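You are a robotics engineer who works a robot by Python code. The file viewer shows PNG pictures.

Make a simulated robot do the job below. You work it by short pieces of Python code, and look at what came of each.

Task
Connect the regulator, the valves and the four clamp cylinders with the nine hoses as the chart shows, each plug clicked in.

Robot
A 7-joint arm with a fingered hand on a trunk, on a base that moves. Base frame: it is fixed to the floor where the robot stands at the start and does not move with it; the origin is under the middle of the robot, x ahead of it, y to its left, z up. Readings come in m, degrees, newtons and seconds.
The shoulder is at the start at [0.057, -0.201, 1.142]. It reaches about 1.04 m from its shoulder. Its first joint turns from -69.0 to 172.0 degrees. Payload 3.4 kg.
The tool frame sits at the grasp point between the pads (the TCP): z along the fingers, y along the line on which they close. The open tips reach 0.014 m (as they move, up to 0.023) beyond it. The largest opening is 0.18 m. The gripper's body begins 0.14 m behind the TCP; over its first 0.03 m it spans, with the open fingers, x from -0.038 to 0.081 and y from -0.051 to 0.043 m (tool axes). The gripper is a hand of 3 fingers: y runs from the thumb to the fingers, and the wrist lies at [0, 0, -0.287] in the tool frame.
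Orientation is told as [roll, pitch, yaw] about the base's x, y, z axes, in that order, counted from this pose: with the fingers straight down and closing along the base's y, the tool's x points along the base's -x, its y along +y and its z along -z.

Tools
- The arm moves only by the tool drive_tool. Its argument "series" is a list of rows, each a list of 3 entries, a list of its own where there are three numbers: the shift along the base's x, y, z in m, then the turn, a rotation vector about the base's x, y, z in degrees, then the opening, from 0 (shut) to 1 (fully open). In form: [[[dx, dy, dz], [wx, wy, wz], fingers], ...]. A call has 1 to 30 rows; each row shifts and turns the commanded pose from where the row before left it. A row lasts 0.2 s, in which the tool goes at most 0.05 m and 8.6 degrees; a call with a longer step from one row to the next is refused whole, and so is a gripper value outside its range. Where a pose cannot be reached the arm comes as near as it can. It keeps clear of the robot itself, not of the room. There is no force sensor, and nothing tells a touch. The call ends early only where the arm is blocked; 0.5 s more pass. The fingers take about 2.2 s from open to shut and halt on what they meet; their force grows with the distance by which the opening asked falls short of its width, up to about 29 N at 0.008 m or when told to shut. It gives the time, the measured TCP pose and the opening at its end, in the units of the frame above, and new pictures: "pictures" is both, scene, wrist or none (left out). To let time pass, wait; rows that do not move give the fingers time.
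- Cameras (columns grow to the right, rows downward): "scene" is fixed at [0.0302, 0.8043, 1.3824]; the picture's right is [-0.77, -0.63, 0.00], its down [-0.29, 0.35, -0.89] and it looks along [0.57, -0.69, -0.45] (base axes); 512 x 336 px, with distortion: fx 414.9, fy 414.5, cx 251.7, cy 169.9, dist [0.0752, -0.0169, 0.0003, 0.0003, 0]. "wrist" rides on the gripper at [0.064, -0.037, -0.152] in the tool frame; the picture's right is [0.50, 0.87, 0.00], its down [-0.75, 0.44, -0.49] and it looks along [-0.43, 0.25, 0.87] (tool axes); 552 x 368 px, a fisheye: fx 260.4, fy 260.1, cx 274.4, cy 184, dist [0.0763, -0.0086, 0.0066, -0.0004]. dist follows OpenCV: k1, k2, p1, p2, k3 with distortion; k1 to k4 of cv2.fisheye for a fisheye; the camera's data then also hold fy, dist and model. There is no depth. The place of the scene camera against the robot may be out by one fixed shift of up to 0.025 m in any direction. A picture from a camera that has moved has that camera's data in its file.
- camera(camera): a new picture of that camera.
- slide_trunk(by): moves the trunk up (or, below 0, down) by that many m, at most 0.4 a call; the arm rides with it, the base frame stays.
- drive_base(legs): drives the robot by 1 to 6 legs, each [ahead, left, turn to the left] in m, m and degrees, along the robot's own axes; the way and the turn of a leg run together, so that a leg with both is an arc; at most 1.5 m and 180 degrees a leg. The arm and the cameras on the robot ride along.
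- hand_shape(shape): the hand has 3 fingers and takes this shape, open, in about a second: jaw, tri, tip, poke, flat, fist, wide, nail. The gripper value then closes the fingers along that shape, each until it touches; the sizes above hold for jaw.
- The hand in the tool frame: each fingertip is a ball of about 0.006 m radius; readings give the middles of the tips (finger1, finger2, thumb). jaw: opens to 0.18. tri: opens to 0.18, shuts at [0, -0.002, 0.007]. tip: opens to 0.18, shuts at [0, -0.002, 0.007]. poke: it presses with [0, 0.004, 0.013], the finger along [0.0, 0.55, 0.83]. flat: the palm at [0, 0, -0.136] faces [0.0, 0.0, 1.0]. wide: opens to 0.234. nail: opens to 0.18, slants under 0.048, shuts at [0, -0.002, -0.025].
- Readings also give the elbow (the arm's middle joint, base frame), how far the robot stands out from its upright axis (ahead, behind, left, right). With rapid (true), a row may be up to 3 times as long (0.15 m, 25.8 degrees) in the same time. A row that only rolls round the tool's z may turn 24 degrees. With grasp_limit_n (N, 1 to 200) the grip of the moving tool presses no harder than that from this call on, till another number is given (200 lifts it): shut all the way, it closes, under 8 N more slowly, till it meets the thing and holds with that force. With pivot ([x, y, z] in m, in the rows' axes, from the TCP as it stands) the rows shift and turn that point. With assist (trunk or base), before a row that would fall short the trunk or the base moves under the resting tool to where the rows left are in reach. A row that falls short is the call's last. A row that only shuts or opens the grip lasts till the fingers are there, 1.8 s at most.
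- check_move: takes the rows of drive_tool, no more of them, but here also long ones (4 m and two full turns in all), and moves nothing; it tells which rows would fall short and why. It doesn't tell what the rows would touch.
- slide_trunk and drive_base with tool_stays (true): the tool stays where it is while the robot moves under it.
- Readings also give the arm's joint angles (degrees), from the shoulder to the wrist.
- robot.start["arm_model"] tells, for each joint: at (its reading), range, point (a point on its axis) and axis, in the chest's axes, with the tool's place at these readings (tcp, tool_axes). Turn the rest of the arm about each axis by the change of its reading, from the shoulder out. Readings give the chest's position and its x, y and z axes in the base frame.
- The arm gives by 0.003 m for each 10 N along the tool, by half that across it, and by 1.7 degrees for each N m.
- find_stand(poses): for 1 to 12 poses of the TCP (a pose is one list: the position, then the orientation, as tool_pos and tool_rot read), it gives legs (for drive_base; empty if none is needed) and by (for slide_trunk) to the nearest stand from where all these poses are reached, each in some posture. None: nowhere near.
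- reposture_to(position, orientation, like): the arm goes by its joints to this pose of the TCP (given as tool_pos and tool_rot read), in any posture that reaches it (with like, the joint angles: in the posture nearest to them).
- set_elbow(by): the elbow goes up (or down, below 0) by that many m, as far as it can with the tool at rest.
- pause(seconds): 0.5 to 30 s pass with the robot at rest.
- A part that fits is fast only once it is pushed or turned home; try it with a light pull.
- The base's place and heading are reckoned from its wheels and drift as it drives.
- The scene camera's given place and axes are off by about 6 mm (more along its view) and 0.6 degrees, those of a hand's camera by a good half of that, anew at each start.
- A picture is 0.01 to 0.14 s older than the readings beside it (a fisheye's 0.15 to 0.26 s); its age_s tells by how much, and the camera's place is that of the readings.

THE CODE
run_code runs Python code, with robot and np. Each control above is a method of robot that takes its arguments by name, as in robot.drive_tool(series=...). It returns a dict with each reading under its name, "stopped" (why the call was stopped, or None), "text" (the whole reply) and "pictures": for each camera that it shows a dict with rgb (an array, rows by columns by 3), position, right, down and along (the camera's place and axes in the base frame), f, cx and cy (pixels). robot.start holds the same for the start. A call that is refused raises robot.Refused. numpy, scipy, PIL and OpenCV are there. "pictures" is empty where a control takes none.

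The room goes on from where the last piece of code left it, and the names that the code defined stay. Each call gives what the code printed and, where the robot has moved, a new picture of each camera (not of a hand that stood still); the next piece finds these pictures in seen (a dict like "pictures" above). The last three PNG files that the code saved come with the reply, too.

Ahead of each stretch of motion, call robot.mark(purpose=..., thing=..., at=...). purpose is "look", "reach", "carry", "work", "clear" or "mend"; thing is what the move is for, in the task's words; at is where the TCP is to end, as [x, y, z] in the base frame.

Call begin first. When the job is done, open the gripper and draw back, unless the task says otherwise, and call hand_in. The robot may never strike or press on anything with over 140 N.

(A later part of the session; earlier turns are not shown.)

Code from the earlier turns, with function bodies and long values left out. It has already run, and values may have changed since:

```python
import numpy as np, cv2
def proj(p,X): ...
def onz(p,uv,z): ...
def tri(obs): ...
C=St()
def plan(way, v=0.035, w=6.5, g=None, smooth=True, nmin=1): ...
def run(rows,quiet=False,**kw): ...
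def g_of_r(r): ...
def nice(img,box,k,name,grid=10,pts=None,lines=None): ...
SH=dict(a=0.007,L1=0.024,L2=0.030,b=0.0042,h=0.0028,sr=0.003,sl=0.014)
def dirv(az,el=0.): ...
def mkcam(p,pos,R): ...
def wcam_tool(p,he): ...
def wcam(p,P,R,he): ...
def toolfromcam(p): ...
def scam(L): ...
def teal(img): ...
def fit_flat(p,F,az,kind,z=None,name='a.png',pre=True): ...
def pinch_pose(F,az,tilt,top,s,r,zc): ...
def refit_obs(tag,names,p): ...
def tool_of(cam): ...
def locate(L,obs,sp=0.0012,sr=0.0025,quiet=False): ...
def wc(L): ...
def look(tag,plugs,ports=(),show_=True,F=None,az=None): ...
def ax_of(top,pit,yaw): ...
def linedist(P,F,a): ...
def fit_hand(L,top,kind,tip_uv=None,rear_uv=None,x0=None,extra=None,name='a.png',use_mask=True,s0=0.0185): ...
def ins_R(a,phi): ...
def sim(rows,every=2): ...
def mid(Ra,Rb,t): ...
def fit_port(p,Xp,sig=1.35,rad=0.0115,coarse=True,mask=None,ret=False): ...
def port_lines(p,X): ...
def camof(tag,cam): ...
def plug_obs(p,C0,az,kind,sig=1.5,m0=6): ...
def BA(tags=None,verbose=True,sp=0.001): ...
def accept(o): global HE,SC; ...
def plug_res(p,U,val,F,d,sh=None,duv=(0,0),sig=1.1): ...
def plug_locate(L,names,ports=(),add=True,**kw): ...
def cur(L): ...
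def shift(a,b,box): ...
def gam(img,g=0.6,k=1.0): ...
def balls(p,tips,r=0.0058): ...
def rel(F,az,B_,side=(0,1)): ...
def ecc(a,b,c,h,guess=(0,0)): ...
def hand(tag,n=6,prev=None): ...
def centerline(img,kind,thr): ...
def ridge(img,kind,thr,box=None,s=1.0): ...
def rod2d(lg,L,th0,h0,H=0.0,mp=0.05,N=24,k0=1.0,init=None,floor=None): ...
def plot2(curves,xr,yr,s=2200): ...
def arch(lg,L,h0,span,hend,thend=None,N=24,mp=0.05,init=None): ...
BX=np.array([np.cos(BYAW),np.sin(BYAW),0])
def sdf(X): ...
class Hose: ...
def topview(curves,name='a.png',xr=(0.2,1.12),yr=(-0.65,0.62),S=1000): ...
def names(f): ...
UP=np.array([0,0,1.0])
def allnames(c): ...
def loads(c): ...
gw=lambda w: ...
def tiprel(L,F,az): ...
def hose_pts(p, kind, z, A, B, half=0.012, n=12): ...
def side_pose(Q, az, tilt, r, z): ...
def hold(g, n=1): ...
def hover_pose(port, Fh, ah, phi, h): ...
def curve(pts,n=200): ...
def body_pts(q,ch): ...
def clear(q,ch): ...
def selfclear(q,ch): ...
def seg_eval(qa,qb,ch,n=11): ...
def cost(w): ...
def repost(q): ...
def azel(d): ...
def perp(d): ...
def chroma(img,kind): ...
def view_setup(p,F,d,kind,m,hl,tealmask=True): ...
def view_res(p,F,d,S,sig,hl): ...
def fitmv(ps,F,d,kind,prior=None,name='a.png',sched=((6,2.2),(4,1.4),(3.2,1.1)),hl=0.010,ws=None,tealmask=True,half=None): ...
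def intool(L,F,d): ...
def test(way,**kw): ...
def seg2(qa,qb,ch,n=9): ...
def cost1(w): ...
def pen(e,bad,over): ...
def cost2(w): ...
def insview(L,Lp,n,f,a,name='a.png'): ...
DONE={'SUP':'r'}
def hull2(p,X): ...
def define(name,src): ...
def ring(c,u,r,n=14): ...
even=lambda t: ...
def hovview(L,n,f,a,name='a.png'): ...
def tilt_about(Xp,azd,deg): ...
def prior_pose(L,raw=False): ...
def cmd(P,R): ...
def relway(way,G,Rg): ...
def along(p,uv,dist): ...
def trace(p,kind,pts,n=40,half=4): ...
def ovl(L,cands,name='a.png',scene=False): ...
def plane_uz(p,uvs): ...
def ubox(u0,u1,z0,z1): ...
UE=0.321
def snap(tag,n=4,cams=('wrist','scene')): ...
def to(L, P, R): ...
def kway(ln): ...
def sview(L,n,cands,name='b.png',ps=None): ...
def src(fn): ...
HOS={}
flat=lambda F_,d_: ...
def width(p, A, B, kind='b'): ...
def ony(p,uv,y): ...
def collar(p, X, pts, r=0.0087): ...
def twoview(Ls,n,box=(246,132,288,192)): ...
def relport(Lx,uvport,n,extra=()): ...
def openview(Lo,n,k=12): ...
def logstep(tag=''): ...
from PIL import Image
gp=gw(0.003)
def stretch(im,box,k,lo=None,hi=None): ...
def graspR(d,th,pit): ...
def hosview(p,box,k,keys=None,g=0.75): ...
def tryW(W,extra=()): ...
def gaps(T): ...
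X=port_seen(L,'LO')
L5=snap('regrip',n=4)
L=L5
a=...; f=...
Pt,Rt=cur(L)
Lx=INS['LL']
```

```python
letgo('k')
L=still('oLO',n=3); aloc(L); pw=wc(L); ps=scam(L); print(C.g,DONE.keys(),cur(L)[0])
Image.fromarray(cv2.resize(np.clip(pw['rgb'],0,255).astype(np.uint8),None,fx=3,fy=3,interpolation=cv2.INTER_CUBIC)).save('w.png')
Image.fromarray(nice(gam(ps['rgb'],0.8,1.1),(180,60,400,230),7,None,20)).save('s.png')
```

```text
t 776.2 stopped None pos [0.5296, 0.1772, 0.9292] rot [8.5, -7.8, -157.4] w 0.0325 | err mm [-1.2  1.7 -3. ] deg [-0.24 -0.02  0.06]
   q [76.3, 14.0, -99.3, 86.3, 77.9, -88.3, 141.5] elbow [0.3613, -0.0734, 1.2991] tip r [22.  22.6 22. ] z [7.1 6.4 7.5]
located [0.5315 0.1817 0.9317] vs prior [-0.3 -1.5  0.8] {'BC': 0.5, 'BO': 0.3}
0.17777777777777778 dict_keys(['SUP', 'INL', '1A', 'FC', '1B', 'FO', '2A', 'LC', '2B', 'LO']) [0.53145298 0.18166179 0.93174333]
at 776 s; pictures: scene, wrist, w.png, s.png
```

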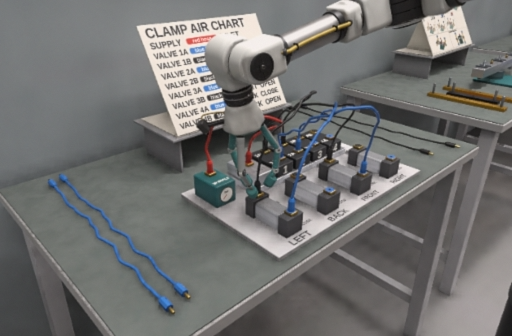

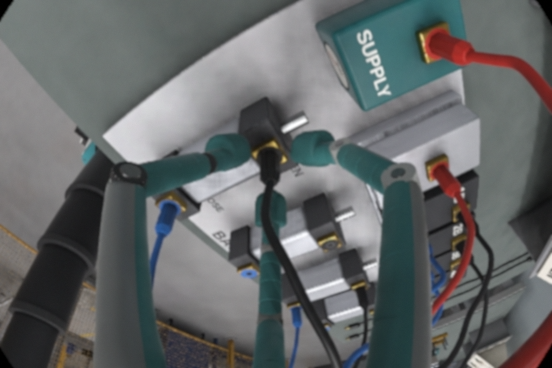

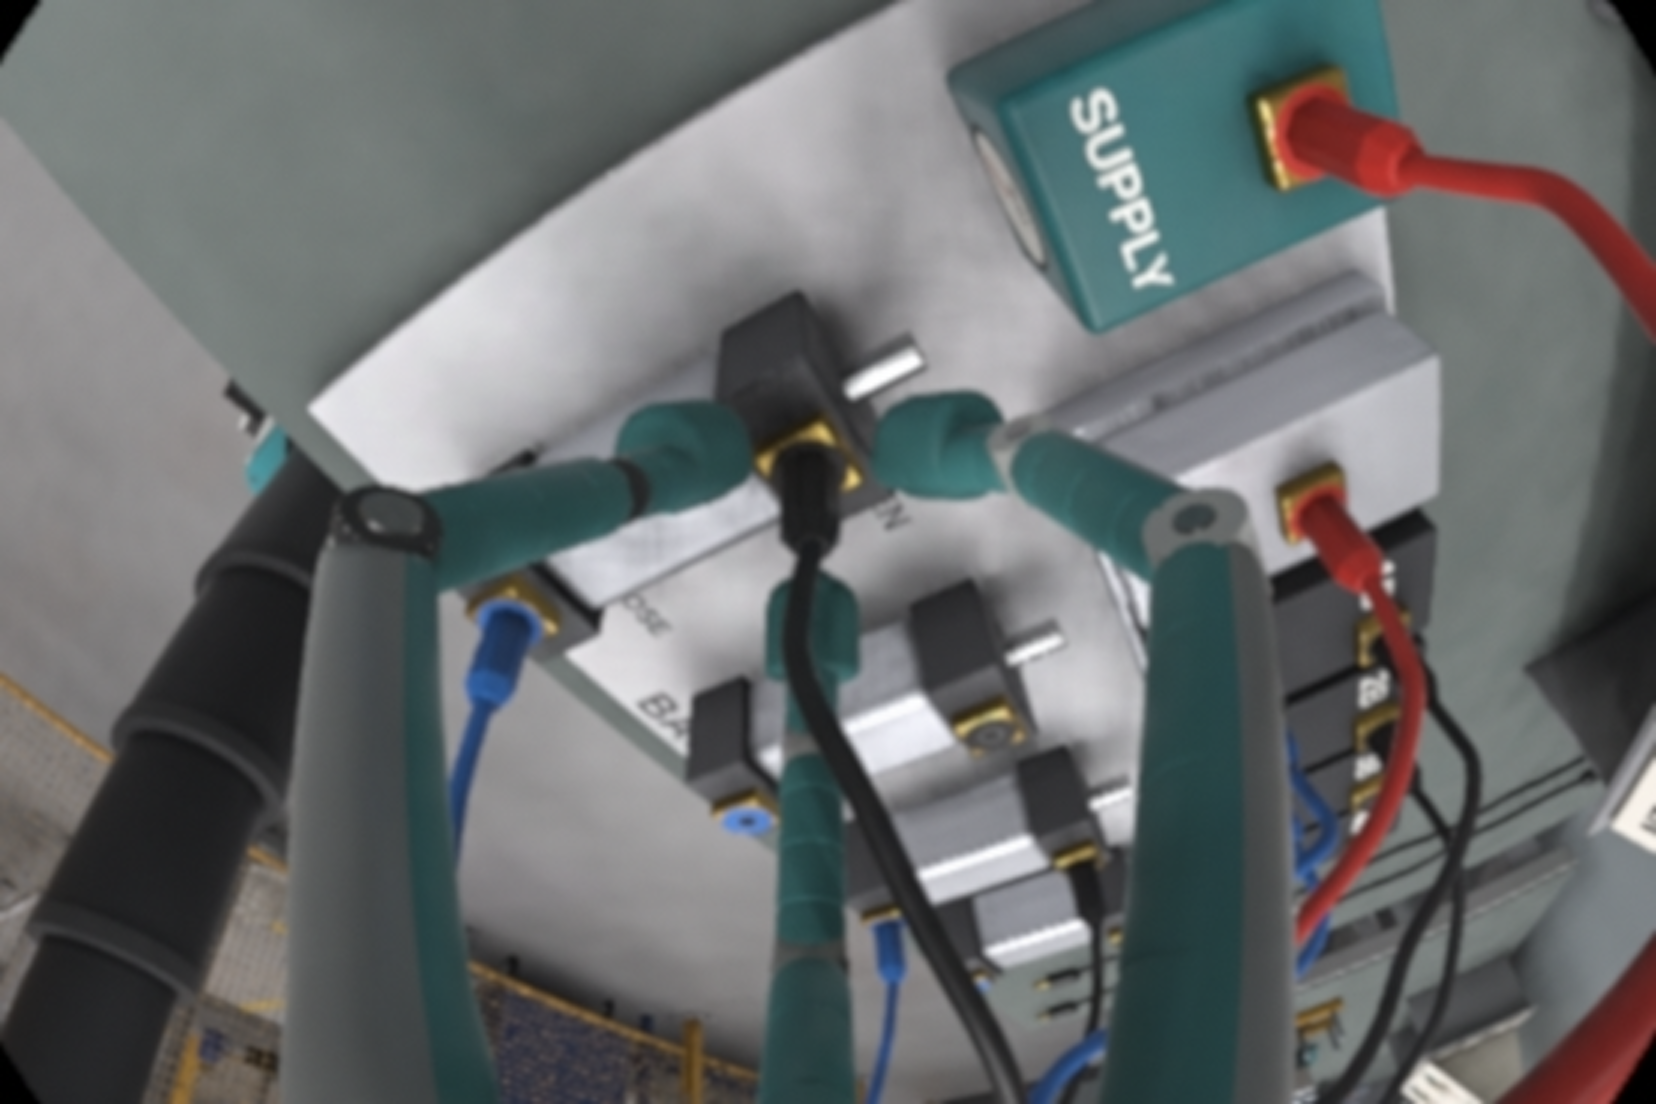

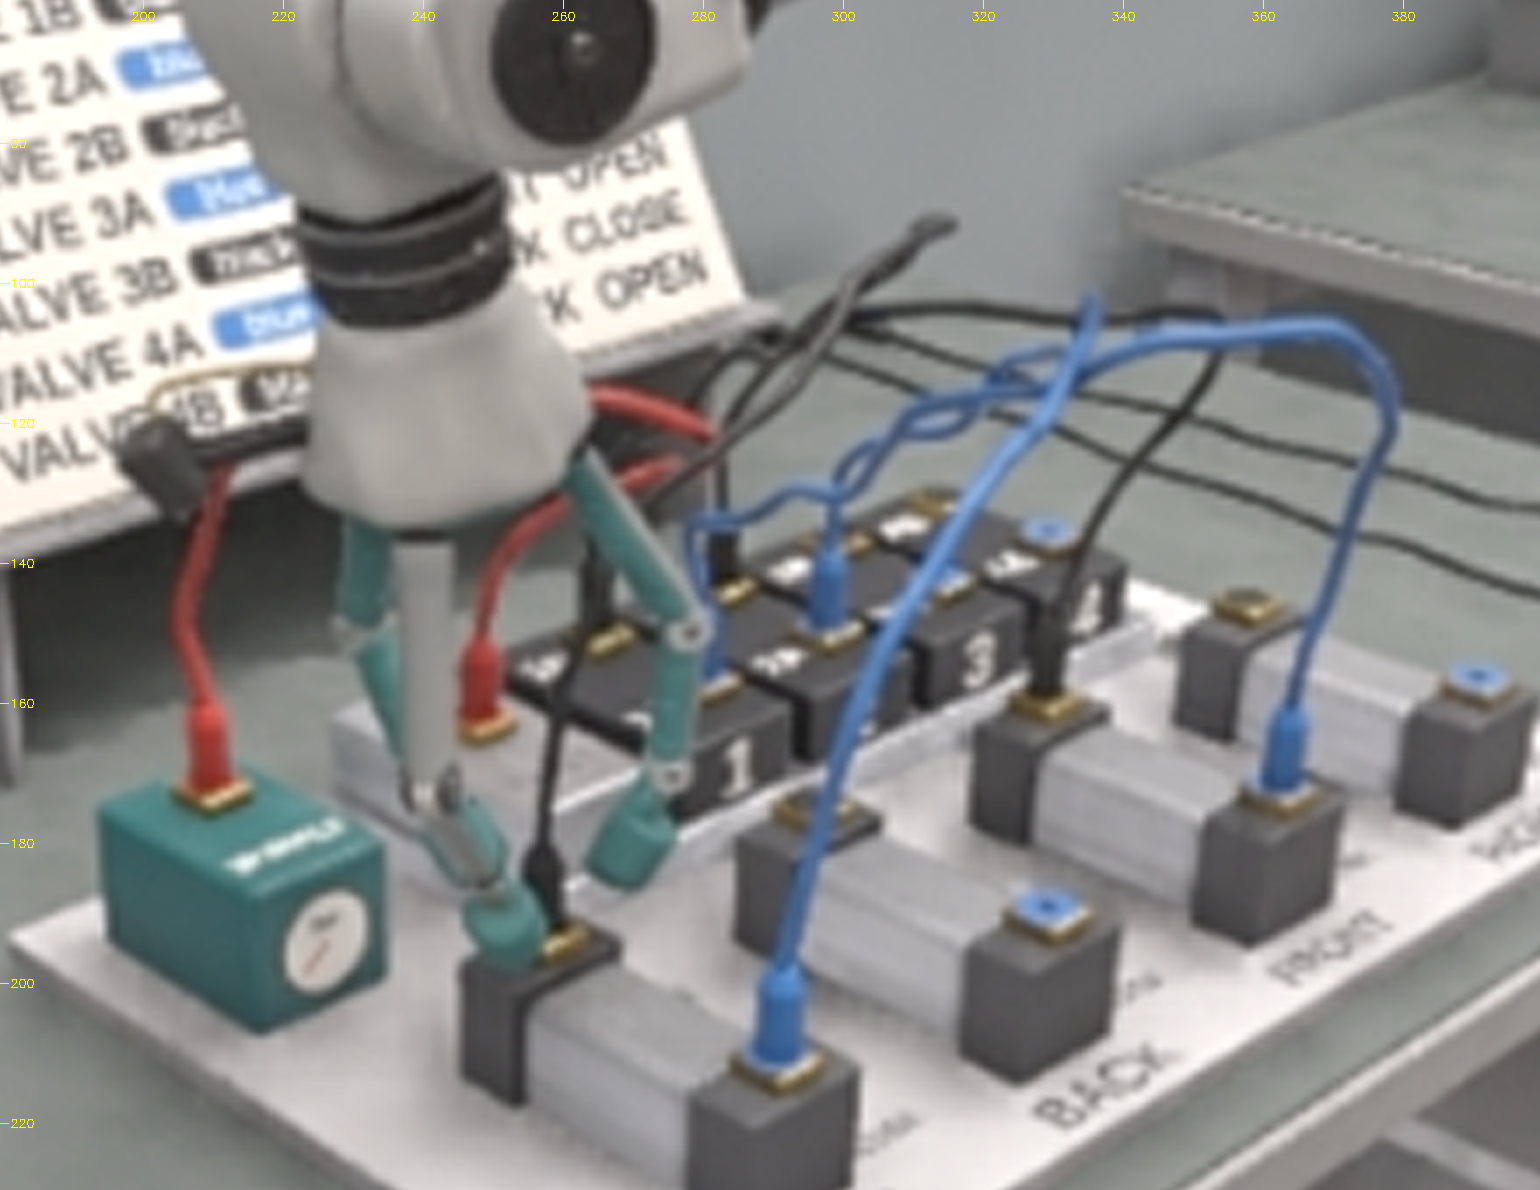

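```python
HOS['K2']=np.array([[0.646,-0.078,0.94],[0.645,-0.078,1.0],[0.60,-0.06,1.08],[0.55,-0.01,1.125],[0.53,0.06,1.11],[0.53,0.13,1.06],[0.53,0.17,0.99],[0.53,0.178,0.937]])
P0,R0_=cur(L); g=C.g; g2=g_of_r(0.0175)
Rb=thR(200,40,4)
W=[(P0+[-0.008,0.02,0.022],R0_,g),((0.50,0.265,0.985),thR(122,-68,6),g),((0.505,0.37,0.97),thR(165),g2),((0.517,0.443,0.925),Rb,g2),((0.517,0.445,0.895),Rb,g2)]
wy=[cmd(np.array(P),R)+(gg,) for P,R,gg in W]
rows=prep(wy,box=2,v=0.035)
print(robot.check_move(series=longrows(wy+[cmd(np.array([0.517,0.445,0.853]),Rb)+(0,)]))['text'][:200])
WA=[((0.53,0.44,0.93),Rb),((0.62,0.43,1.15),thR(230,35,16)),((0.74,0.41,1.36),thR(268,28,42)),((0.755,0.25,1.375),thR(278,19,36)),((0.725,0.0,1.38),thR(280,0,28)),((0.69,-0.28,1.385),thR(278,-20,29)),((0.735,-0.405,1.385),thR(275,-28,40))]
print(robot.check_move(series=longrows(wy+[cmd(np.array(P),R)+(0,) for P,R in WA]))['text'][:300])
```

```text
16 every row is in reach
fingertips at the last pose, as now bent (base frame): [[0.518, 0.463, 0.886], [0.531, 0.426, 0.885], [0.493, 0.434, 0.884]]
hose  [ -2   2  13  35  58  71  84  94 104 115 129 144 160 179 196 207 210]
solid [ 14  20  37  56  73  86  97 109 116 114 108  98  88  77  62  44  36]
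body  [-25 -18   5  37  65  82  93 106 118 132 145 157 169 181 192 197 197]
every row is in reach
fingertips at the last pose, as now bent (base frame): [[0.518, 0.463, 0.844], [0.531, 0.426, 0.843], [0.493, 0.434, 0.842]]
every row is in reach
fingertips at the last pose, as now bent (base frame): [[0.721, -0.404, 1.363], [0.753, -0.397, 1.384], [0.736, -0.432, 1.384]]
at 776 s; pictures: scene, wrist
```

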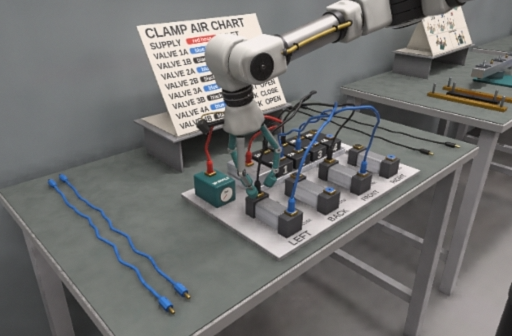

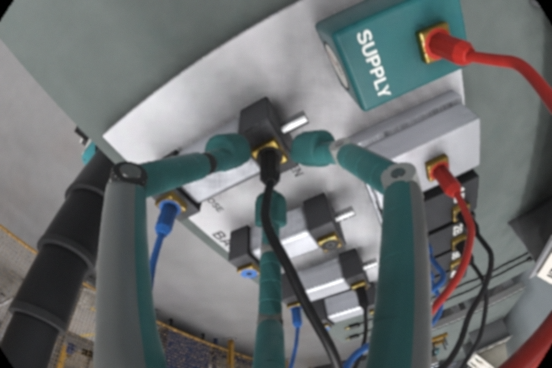

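```python
robot.mark(purpose='reach',thing='blue hose for VALVE 3A',at=wy[-1][0].round(3).tolist())
run(rows+hold(g2,1),grasp_limit_n=14)
L=still('b3'); pw=wc(L); ps=scam2(L); print(cur(L)[0])
Image.fromarray(nice(gam(pw['rgb'],0.8,1.1),(180,50,380,250),6,None,10)).save('w.png')
Image.fromarray(nice(gam(ps['rgb'],0.8,1.1),(180,60,400,230),7,None,20)).save('s.png')
```

```text
t 779.9 stopped None pos [0.5126, 0.4415, 0.8927] rot [3.8, 1.0, -70.0] w 0.0229 | err mm [-2.8  1.8 -1.1] deg [-0.33 -0.16 -0.13]
   q [72.5, -14.0, -103.7, 62.6, 75.5, -71.4, 61.1] elbow [0.337, 0.112, 1.2789] tip r [17.5 17.2 17.8] z [6.7 8.1 7. ]
cap shift [ 0.47 -2.03] rms 0.22
[0.51536527 0.44804062 0.89375388]
at 780 s; pictures: scene, wrist, w.png, s.png
```

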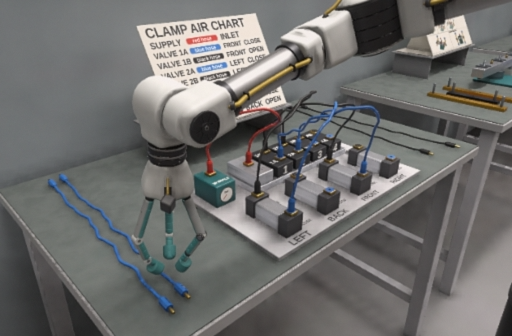

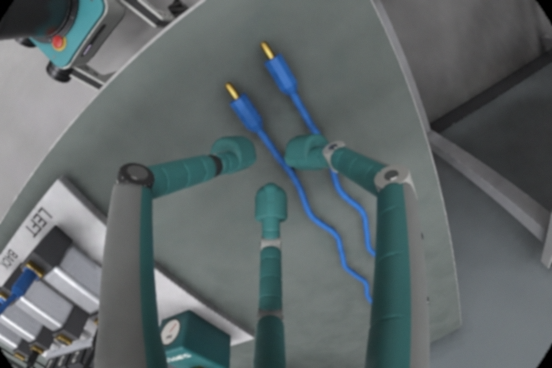

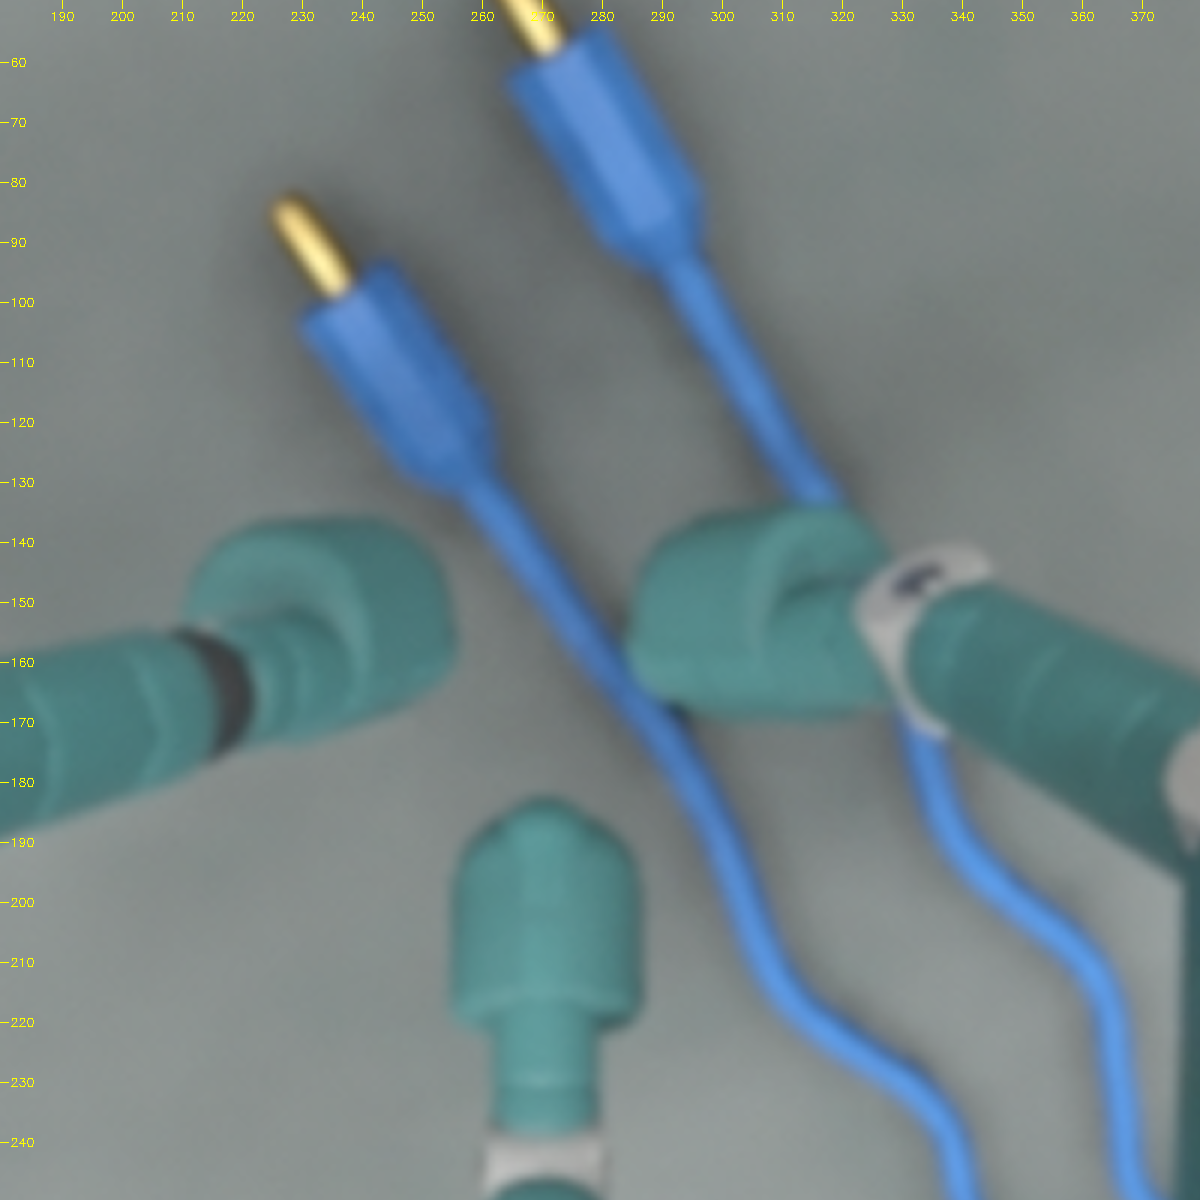

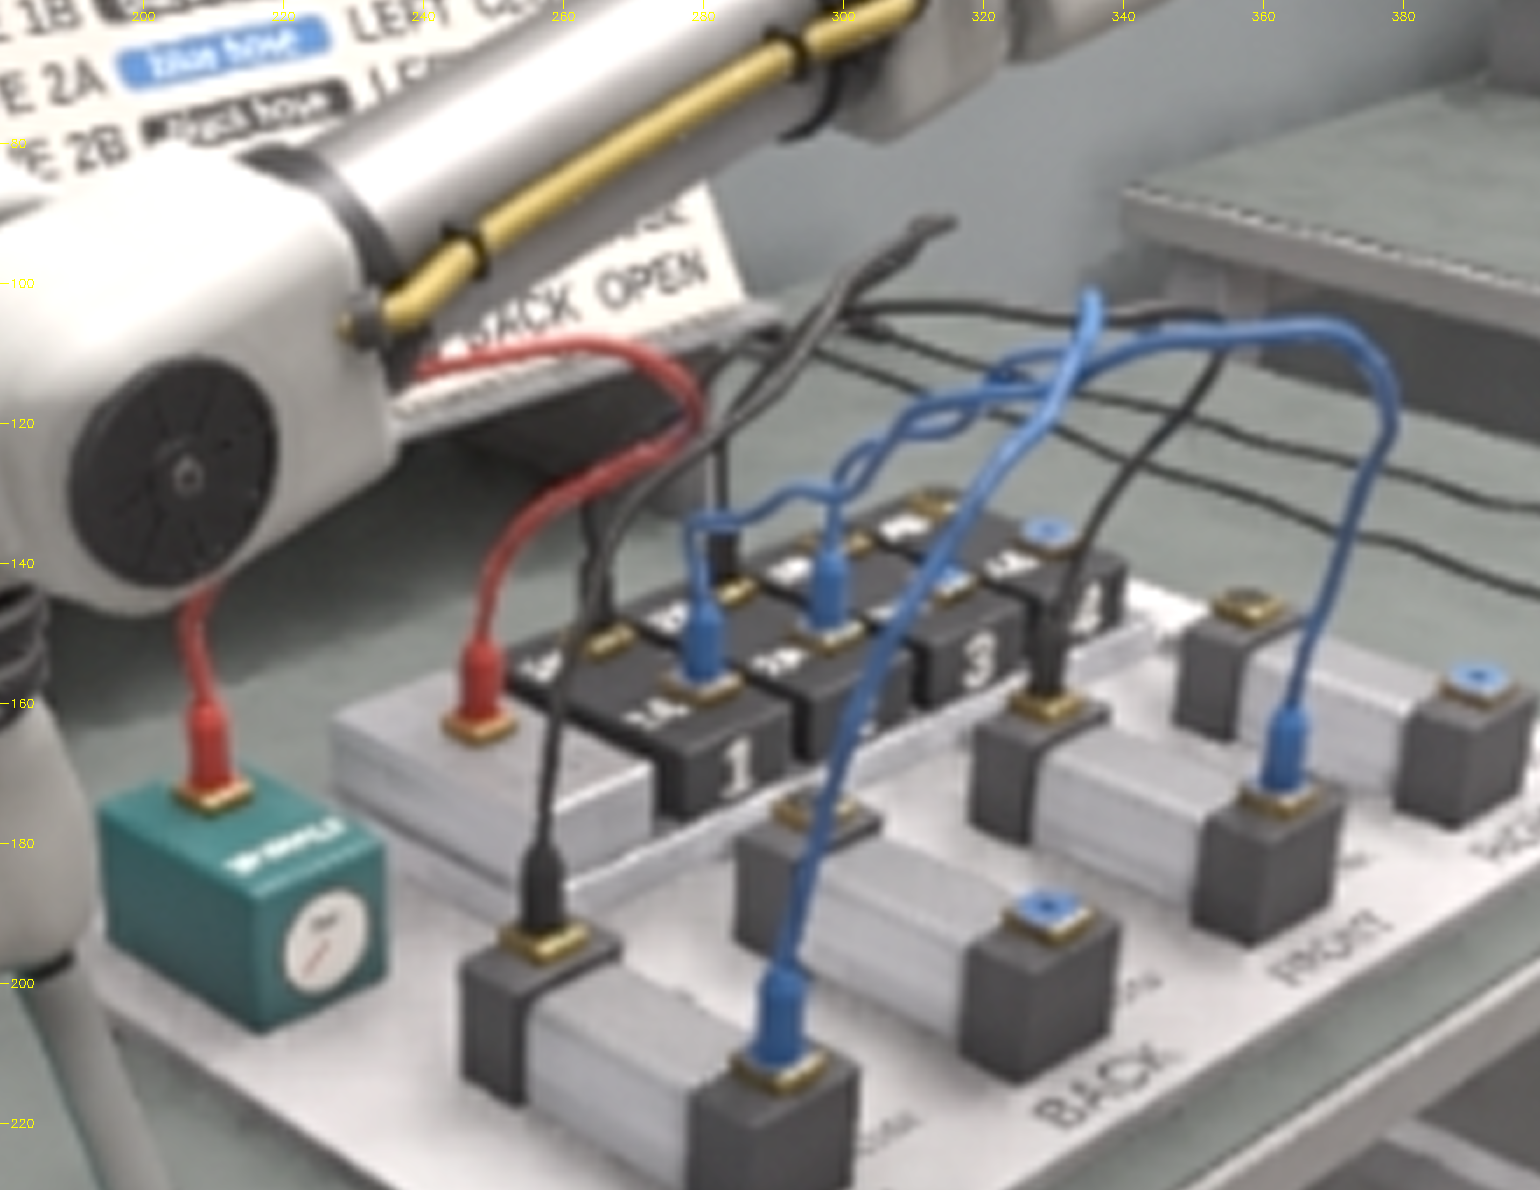

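```python
Fa=onz(pw,[237,98.5],0.8516)[0]; Ra=onz(pw,[257,129],0.8516)[0]
F,d=fit2([pw,ps],Fa,Fa-Ra,'b',prior=flat,off=[0.02,0.6],ws=[1,0.5])
Hp=onz(pw,[269.5,146],0.8505)[0]; print(Hp,np.linalg.norm(Hp-F),F-d*0.046, 'b4',onz(pw,[272,58.5],0.8516)[0])
azp=azel(d)[0]%360; Rp=thR(azp+30,40,3); Pp=np.r_[Hp[:2],0.8548]-dirv(azp-90)*0.0025
way=[to(L,Pp+UP*0.018,Rp)+(g_of_r(0.0175),),to(L,Pp,Rp)+(g_of_r(0.0175),)]
rows=prep(way,box=2,v=0.014)
```

```text
F [0.4694 0.4581 0.8517] az,el [171.    0.1] sd [0.1 0.2 0.8] [0.4 1.2] rad/off [ 0.11 -0.    0.    0.01  0.16  0.13] cost 42
[0.51501072 0.45073183 0.8505    ] 0.046227681757523266 [0.51482568 0.45091243 0.85163162] b4 [0.46434483 0.49642375 0.8516    ]
5 every row is in reach
fingertips at the last pose, as now bent (base frame): [[0.516, 0.458, 0.847], [0.527, 0.43, 0.846], [0.496, 0.435, 0.846]]
hose  [210 211 214 217 217 217]
solid [36 33 23 10  0 -3]
body  [197 197 197 196 197 197]
at 780 s; pictures: scene, wrist, a.png
```

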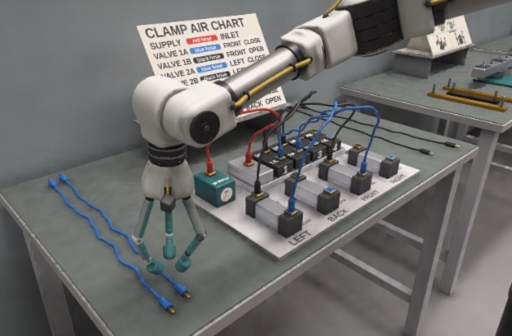

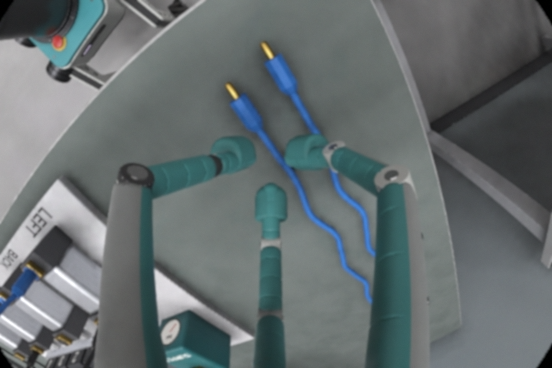

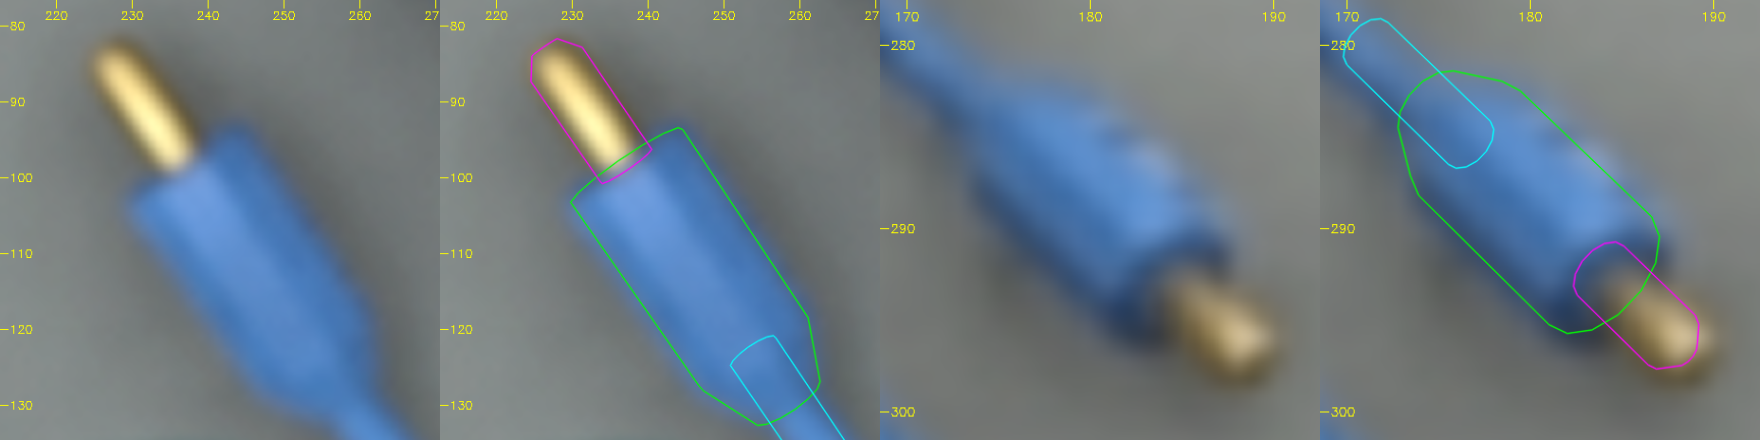

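```python
robot.mark(purpose='reach',thing='blue hose for VALVE 3A',at=way[-1][0].round(3).tolist())
run(rows+hold(g_of_r(0.0175),1)); L1=snap('pin0',n=1,cams=('wrist',))
run(hold(gp,4),grasp_limit_n=5); print(spiral(),((C.p-C.cp)*1e3).round(1))
L2=snap('pin1',n=1,cams=('wrist',))
robot.mark(purpose='carry',thing='blue hose to the right of the board',at=[0.229,-0.325,0.83])
run(plan([cmd(np.array(WA[0][0]),WA[0][1])+(gp,)],v=0.025)); print(spiral())
L3=snap('pin2',n=1,cams=('wrist',))
Image.fromarray(np.hstack([nice(gam(wc(x)['rgb'],0.8,1.1),(225,100,315,215),6,None,10) for x in (L1,L2,L3)])).save('b.png')
```

```text
t 781.2 stopped None pos [0.5108, 0.4445, 0.856] rot [3.0, 1.4, -68.9] w 0.0231 | err mm [-3.8  4.6  1.1] deg [ 0.18 -0.2  -0.18]
   q [68.5, -16.6, -104.6, 55.2, 75.1, -69.1, 55.9] elbow [0.3201, 0.1263, 1.2591] tip r [17.5 17.2 17.8] z [6.7 8.1 7. ]
t 782.6 stopped None pos [0.5126, 0.442, 0.8563] rot [3.1, 1.2, -69.0] w 0.001 | err mm [-2.   2.1  1.4] deg [ 0.03 -0.37 -0.28]
   q [68.6, -16.6, -104.6, 55.1, 75.0, -69.1, 55.9] elbow [0.3224, 0.1267, 1.2576] tip r [10.4  6.5  8.7] z [8.8 8.6 8.4]
tips r [10.4  6.5  8.7] az off [-13.   5.   4.] [-2.   2.1  1.4]
t 784.2 stopped None pos [0.5251, 0.4365, 0.9265] rot [3.6, 1.3, -69.7] w 0.0 | err mm [-3.3  1.8 -2.3] deg [-0.12  0.13  0.17]
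   q [75.3, -12.5, -101.1, 64.4, 77.3, -73.9, 59.8] elbow [0.3479, 0.1025, 1.2972] tip r [10.   4.3  7.6] z [9.3 7.3 7. ]
tips r [10.   4.3  7.6] az off [-3.  8.  1.]
at 784 s; pictures: scene, wrist, b.png
```

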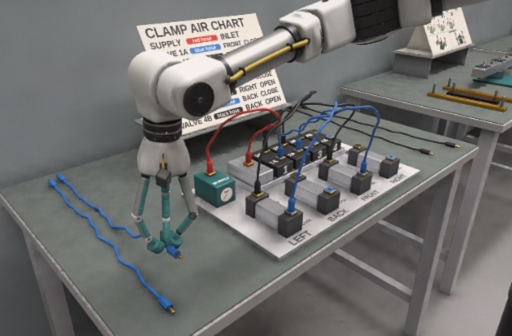

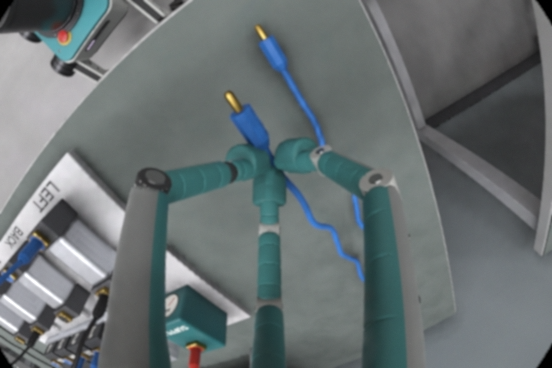

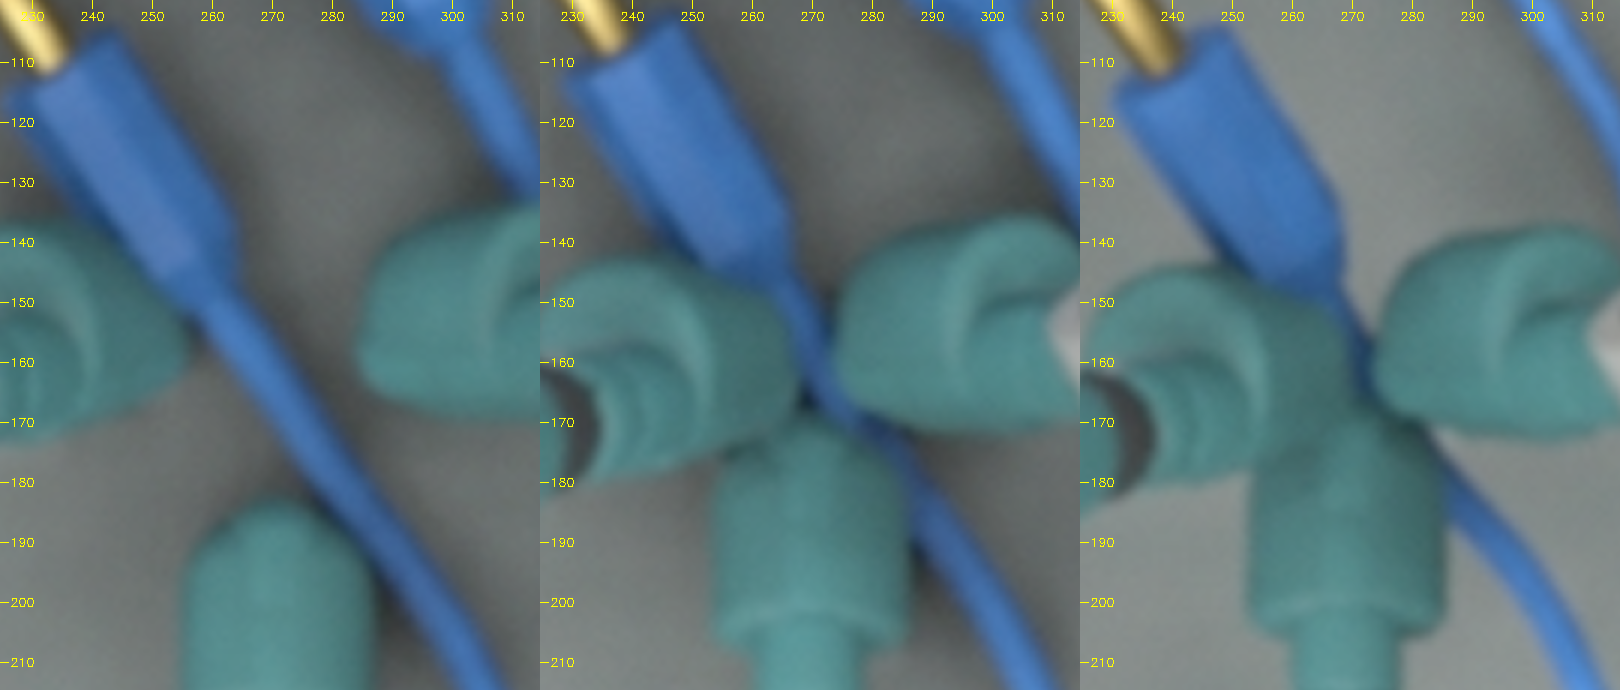

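```python
L=still('pin2',n=3); pw=wc(L); ps=scam2(L)
Image.fromarray(nice(gam(ps['rgb'],0.8,1.1),(130,215,200,275),16,None,10)).save('s.png')
F0=tri([(pw,[239,111]),(ps,[177,254])]); print(F0)
Pt,Rt=cur(L); F2,d2=fit2([pw,ps],F0[0],dirv(171)+UP*0.3,'b',off=[0.02,0.6],ws=[1,0.5],sched=((6,2.2),(4,1.4),(2.8,0.95)))
f_,a_=Rt.T@(F2-Pt),Rt.T@d2; print((f_*1e3).round(1),a_.round(2)); 
for l in (0.029,0.035,0.040,0.045): print(l,((f_-a_*l)*1e3).round(1))
print((L['tips']*1e3).round(1))
```

```text
cap shift [-0.08 -0.97] rms 0.31
(array([0.48277137, 0.45408327, 0.92697819]), [array([-1.5,  0.2]), array([-0.5,  0.1])])
F [0.484  0.4533 0.9187] az,el [172.4  -8.3] sd [0.1 0.3 1. ] [0.5 1.4] rad/off [ 0.13  0.   -0.    0.03  0.15 -1.7 ] cost 100
[ 25.7 -37.2   6.7] [ 0.46 -0.88  0.1 ]
0.029 [ 12.4 -11.6   3.8]
0.035 [ 9.7 -6.3  3.2]
0.04 [ 7.4 -1.8  2.7]
0.045 [5.1 2.6 2.2]
[[ 8.9  4.6  9.3]
 [-4.   1.6  7.3]
 [ 0.1 -7.6  7. ]]
at 784 s; pictures: s.png, a.png
```

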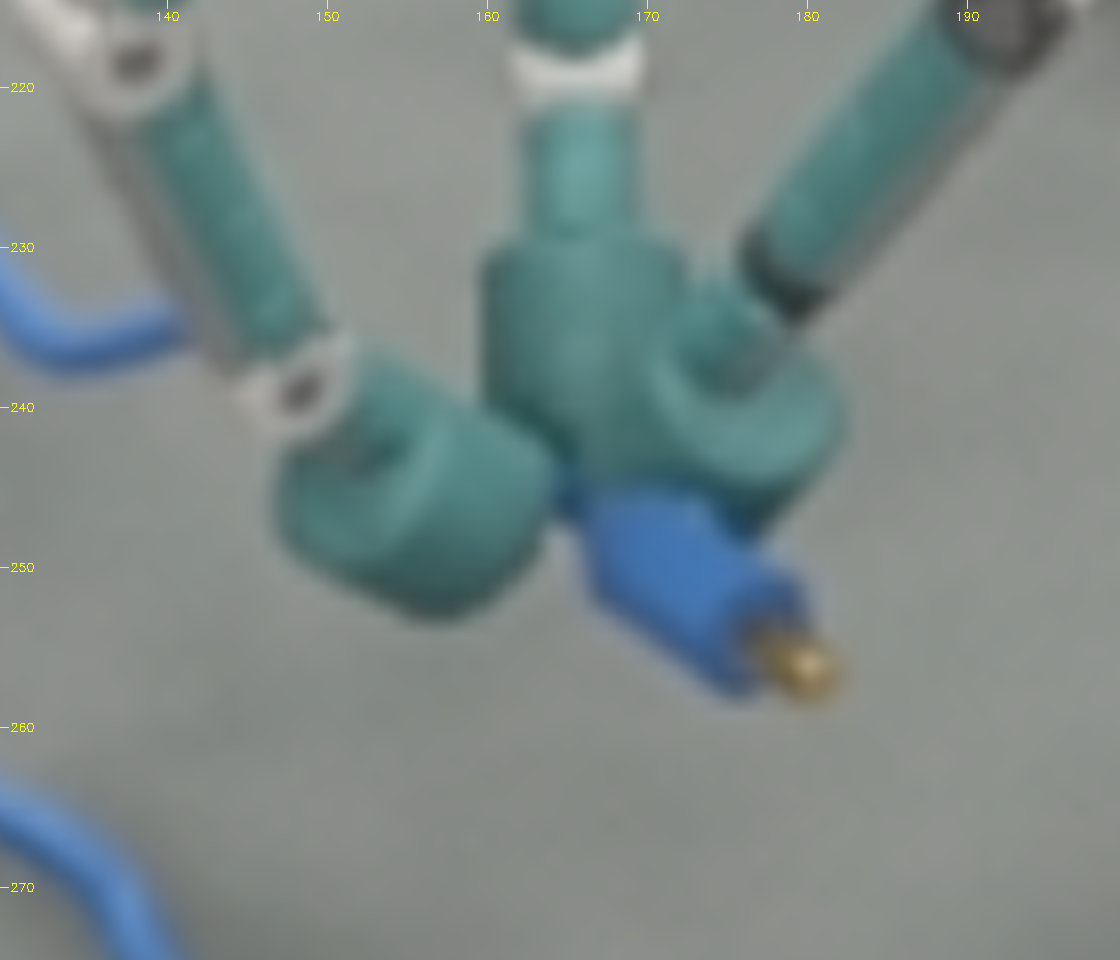

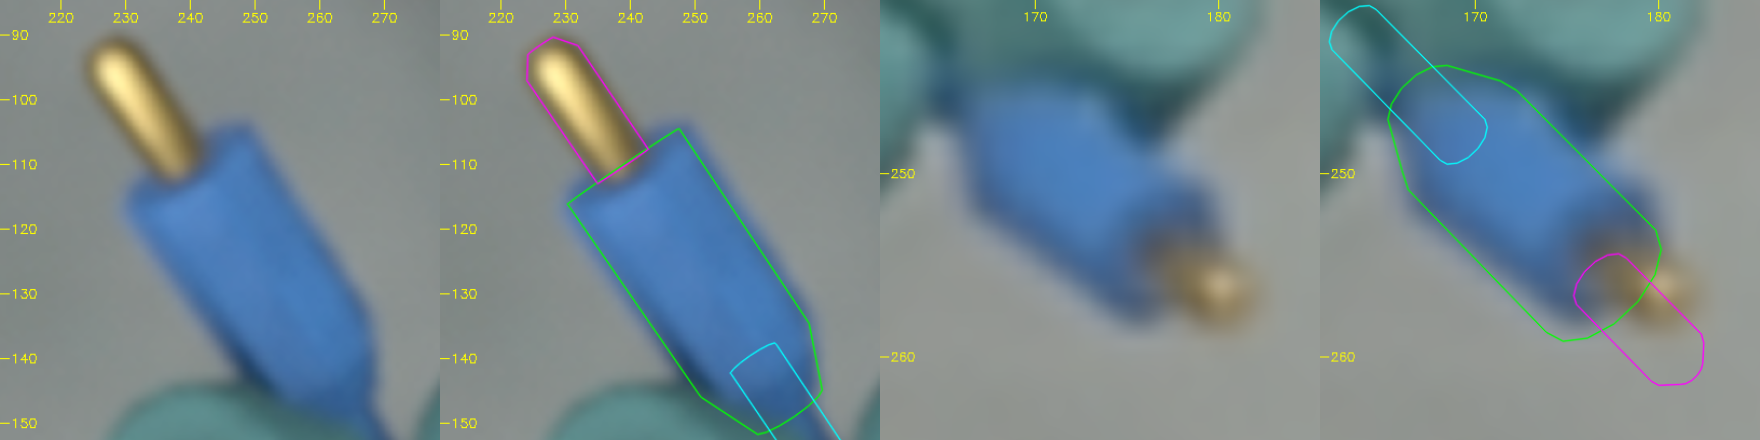

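```python
for uw,us in (((227.5,93.5),(180.3,256)),((238.5,109.5),(177,254)),((263.5,148),(166.5,246.5))):
    X_,e=tri([(pw,uw),(ps,us)]); print(((Rt.T@(X_-Pt))*1e3).round(1),e)
for uw in ((271,160),(284,176),(290,186)):
    print(uw,[((Rt.T@(onz(pw,uw,Pt[2]-dz)[0]-Pt))*1e3).round(1).tolist() for dz in (0.005,0.010,0.015)])
```

```text
[ 34.2 -47.8  -6.2] [array([-1.3,  0.2]), array([-0.4,  0.1])]
[ 27.9 -38.2  -2.5] [array([-1.4,  0.2]), array([-0.5,  0.1])]
[ 13.8 -12.   -0.3] [array([ 1. , -0.1]), array([ 0.4, -0.1])]
(271, 160) [[6.6, -3.2, 5.0], [4.6, -2.2, 10.0], [2.7, -1.1, 15.0]]
(284, 176) [[0.3, 10.7, 5.7], [-1.9, 12.2, 10.7], [-4.0, 13.7, 15.8]]
(290, 186) [[-4.6, 18.5, 6.1], [-6.9, 20.3, 11.1], [-9.2, 22.0, 16.2]]
at 784 s; pictures: none, as the robot has not moved
```

```python
yE=0.44; E=np.array([(UE-BX[1]*yE)/BX[0],yE,0.0])
Rq=thR(202,-8,18); Pq=E-BX*0.038+UP*0.848
wy=[cmd(np.array(P),R)+(gp,) for P,R in [((0.44,0.44,0.90),thR(201,-8,8)),(Pq+[0.008,0,0.018],Rq),(Pq,Rq)]]
rows=prep(wy,box=2,v=0.03)
robot.mark(purpose='mend',thing='blue hose for VALVE 3A',at=wy[-1][0].round(3).tolist())
run(rows); print(spiral())
run(hold(g_of_r(0.018),3),grasp_limit_n=14)
L=settle('b3e'); pw=wc(L); ps=scam2(L)
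c=proj(ps,Pq)[0].astype(int)
Image.fromarray(nice(gam(pw['rgb'],0.8,1.1),(190,60,350,250),6,None,10)).save('w.png')
Image.fromarray(nice(gam(ps['rgb'],0.8,1.1),(c[0]-50,c[1]-45,c[0]+50,min(336,c[1]+45)),12,None,10)).save('s.png')
```

```text
9 every row is in reach
fingertips at the last pose, as now bent (base frame): [[0.345, 0.45, 0.837], [0.346, 0.437, 0.84], [0.337, 0.437, 0.837]]
hose  [197 200 209 219 212 208 210 216 221 222]
solid [72 69 62 52 43 32 21 15 19 19]
body  [189 192 202 213 211 213 220 231 238 238]
t 786.8 stopped None pos [0.3409, 0.4427, 0.8465] rot [15.6, -8.9, -69.4] w 0.0 | err mm [-1.9  3.2 -0.3] deg [-0.05  0.1  -0.27]
   q [65.7, -14.4, -118.1, 92.0, 49.3, -81.9, 98.1] elbow [0.3188, 0.1159, 1.2331] tip r [10.   4.3  7.6] z [9.3 7.3 7. ]
tips r [10.   4.3  7.6] az off [-3.  8.  1.]
t 788.1 stopped None pos [0.3411, 0.4426, 0.8464] rot [15.7, -8.9, -69.3] w 0.0243 | err mm [-1.7  3.1 -0.4] deg [-0.02  0.01 -0.16]
   q [65.7, -14.3, -118.1, 92.0, 49.4, -81.8, 98.1] elbow [0.3179, 0.1101, 1.2309] tip r [18.2 19.4 19.6] z [7.2 7.1 6.9]
settle 1 0.03
cap shift [-0.61 -3.94] rms 0.24
at 791 s; pictures: scene, wrist, w.png, s.png
```

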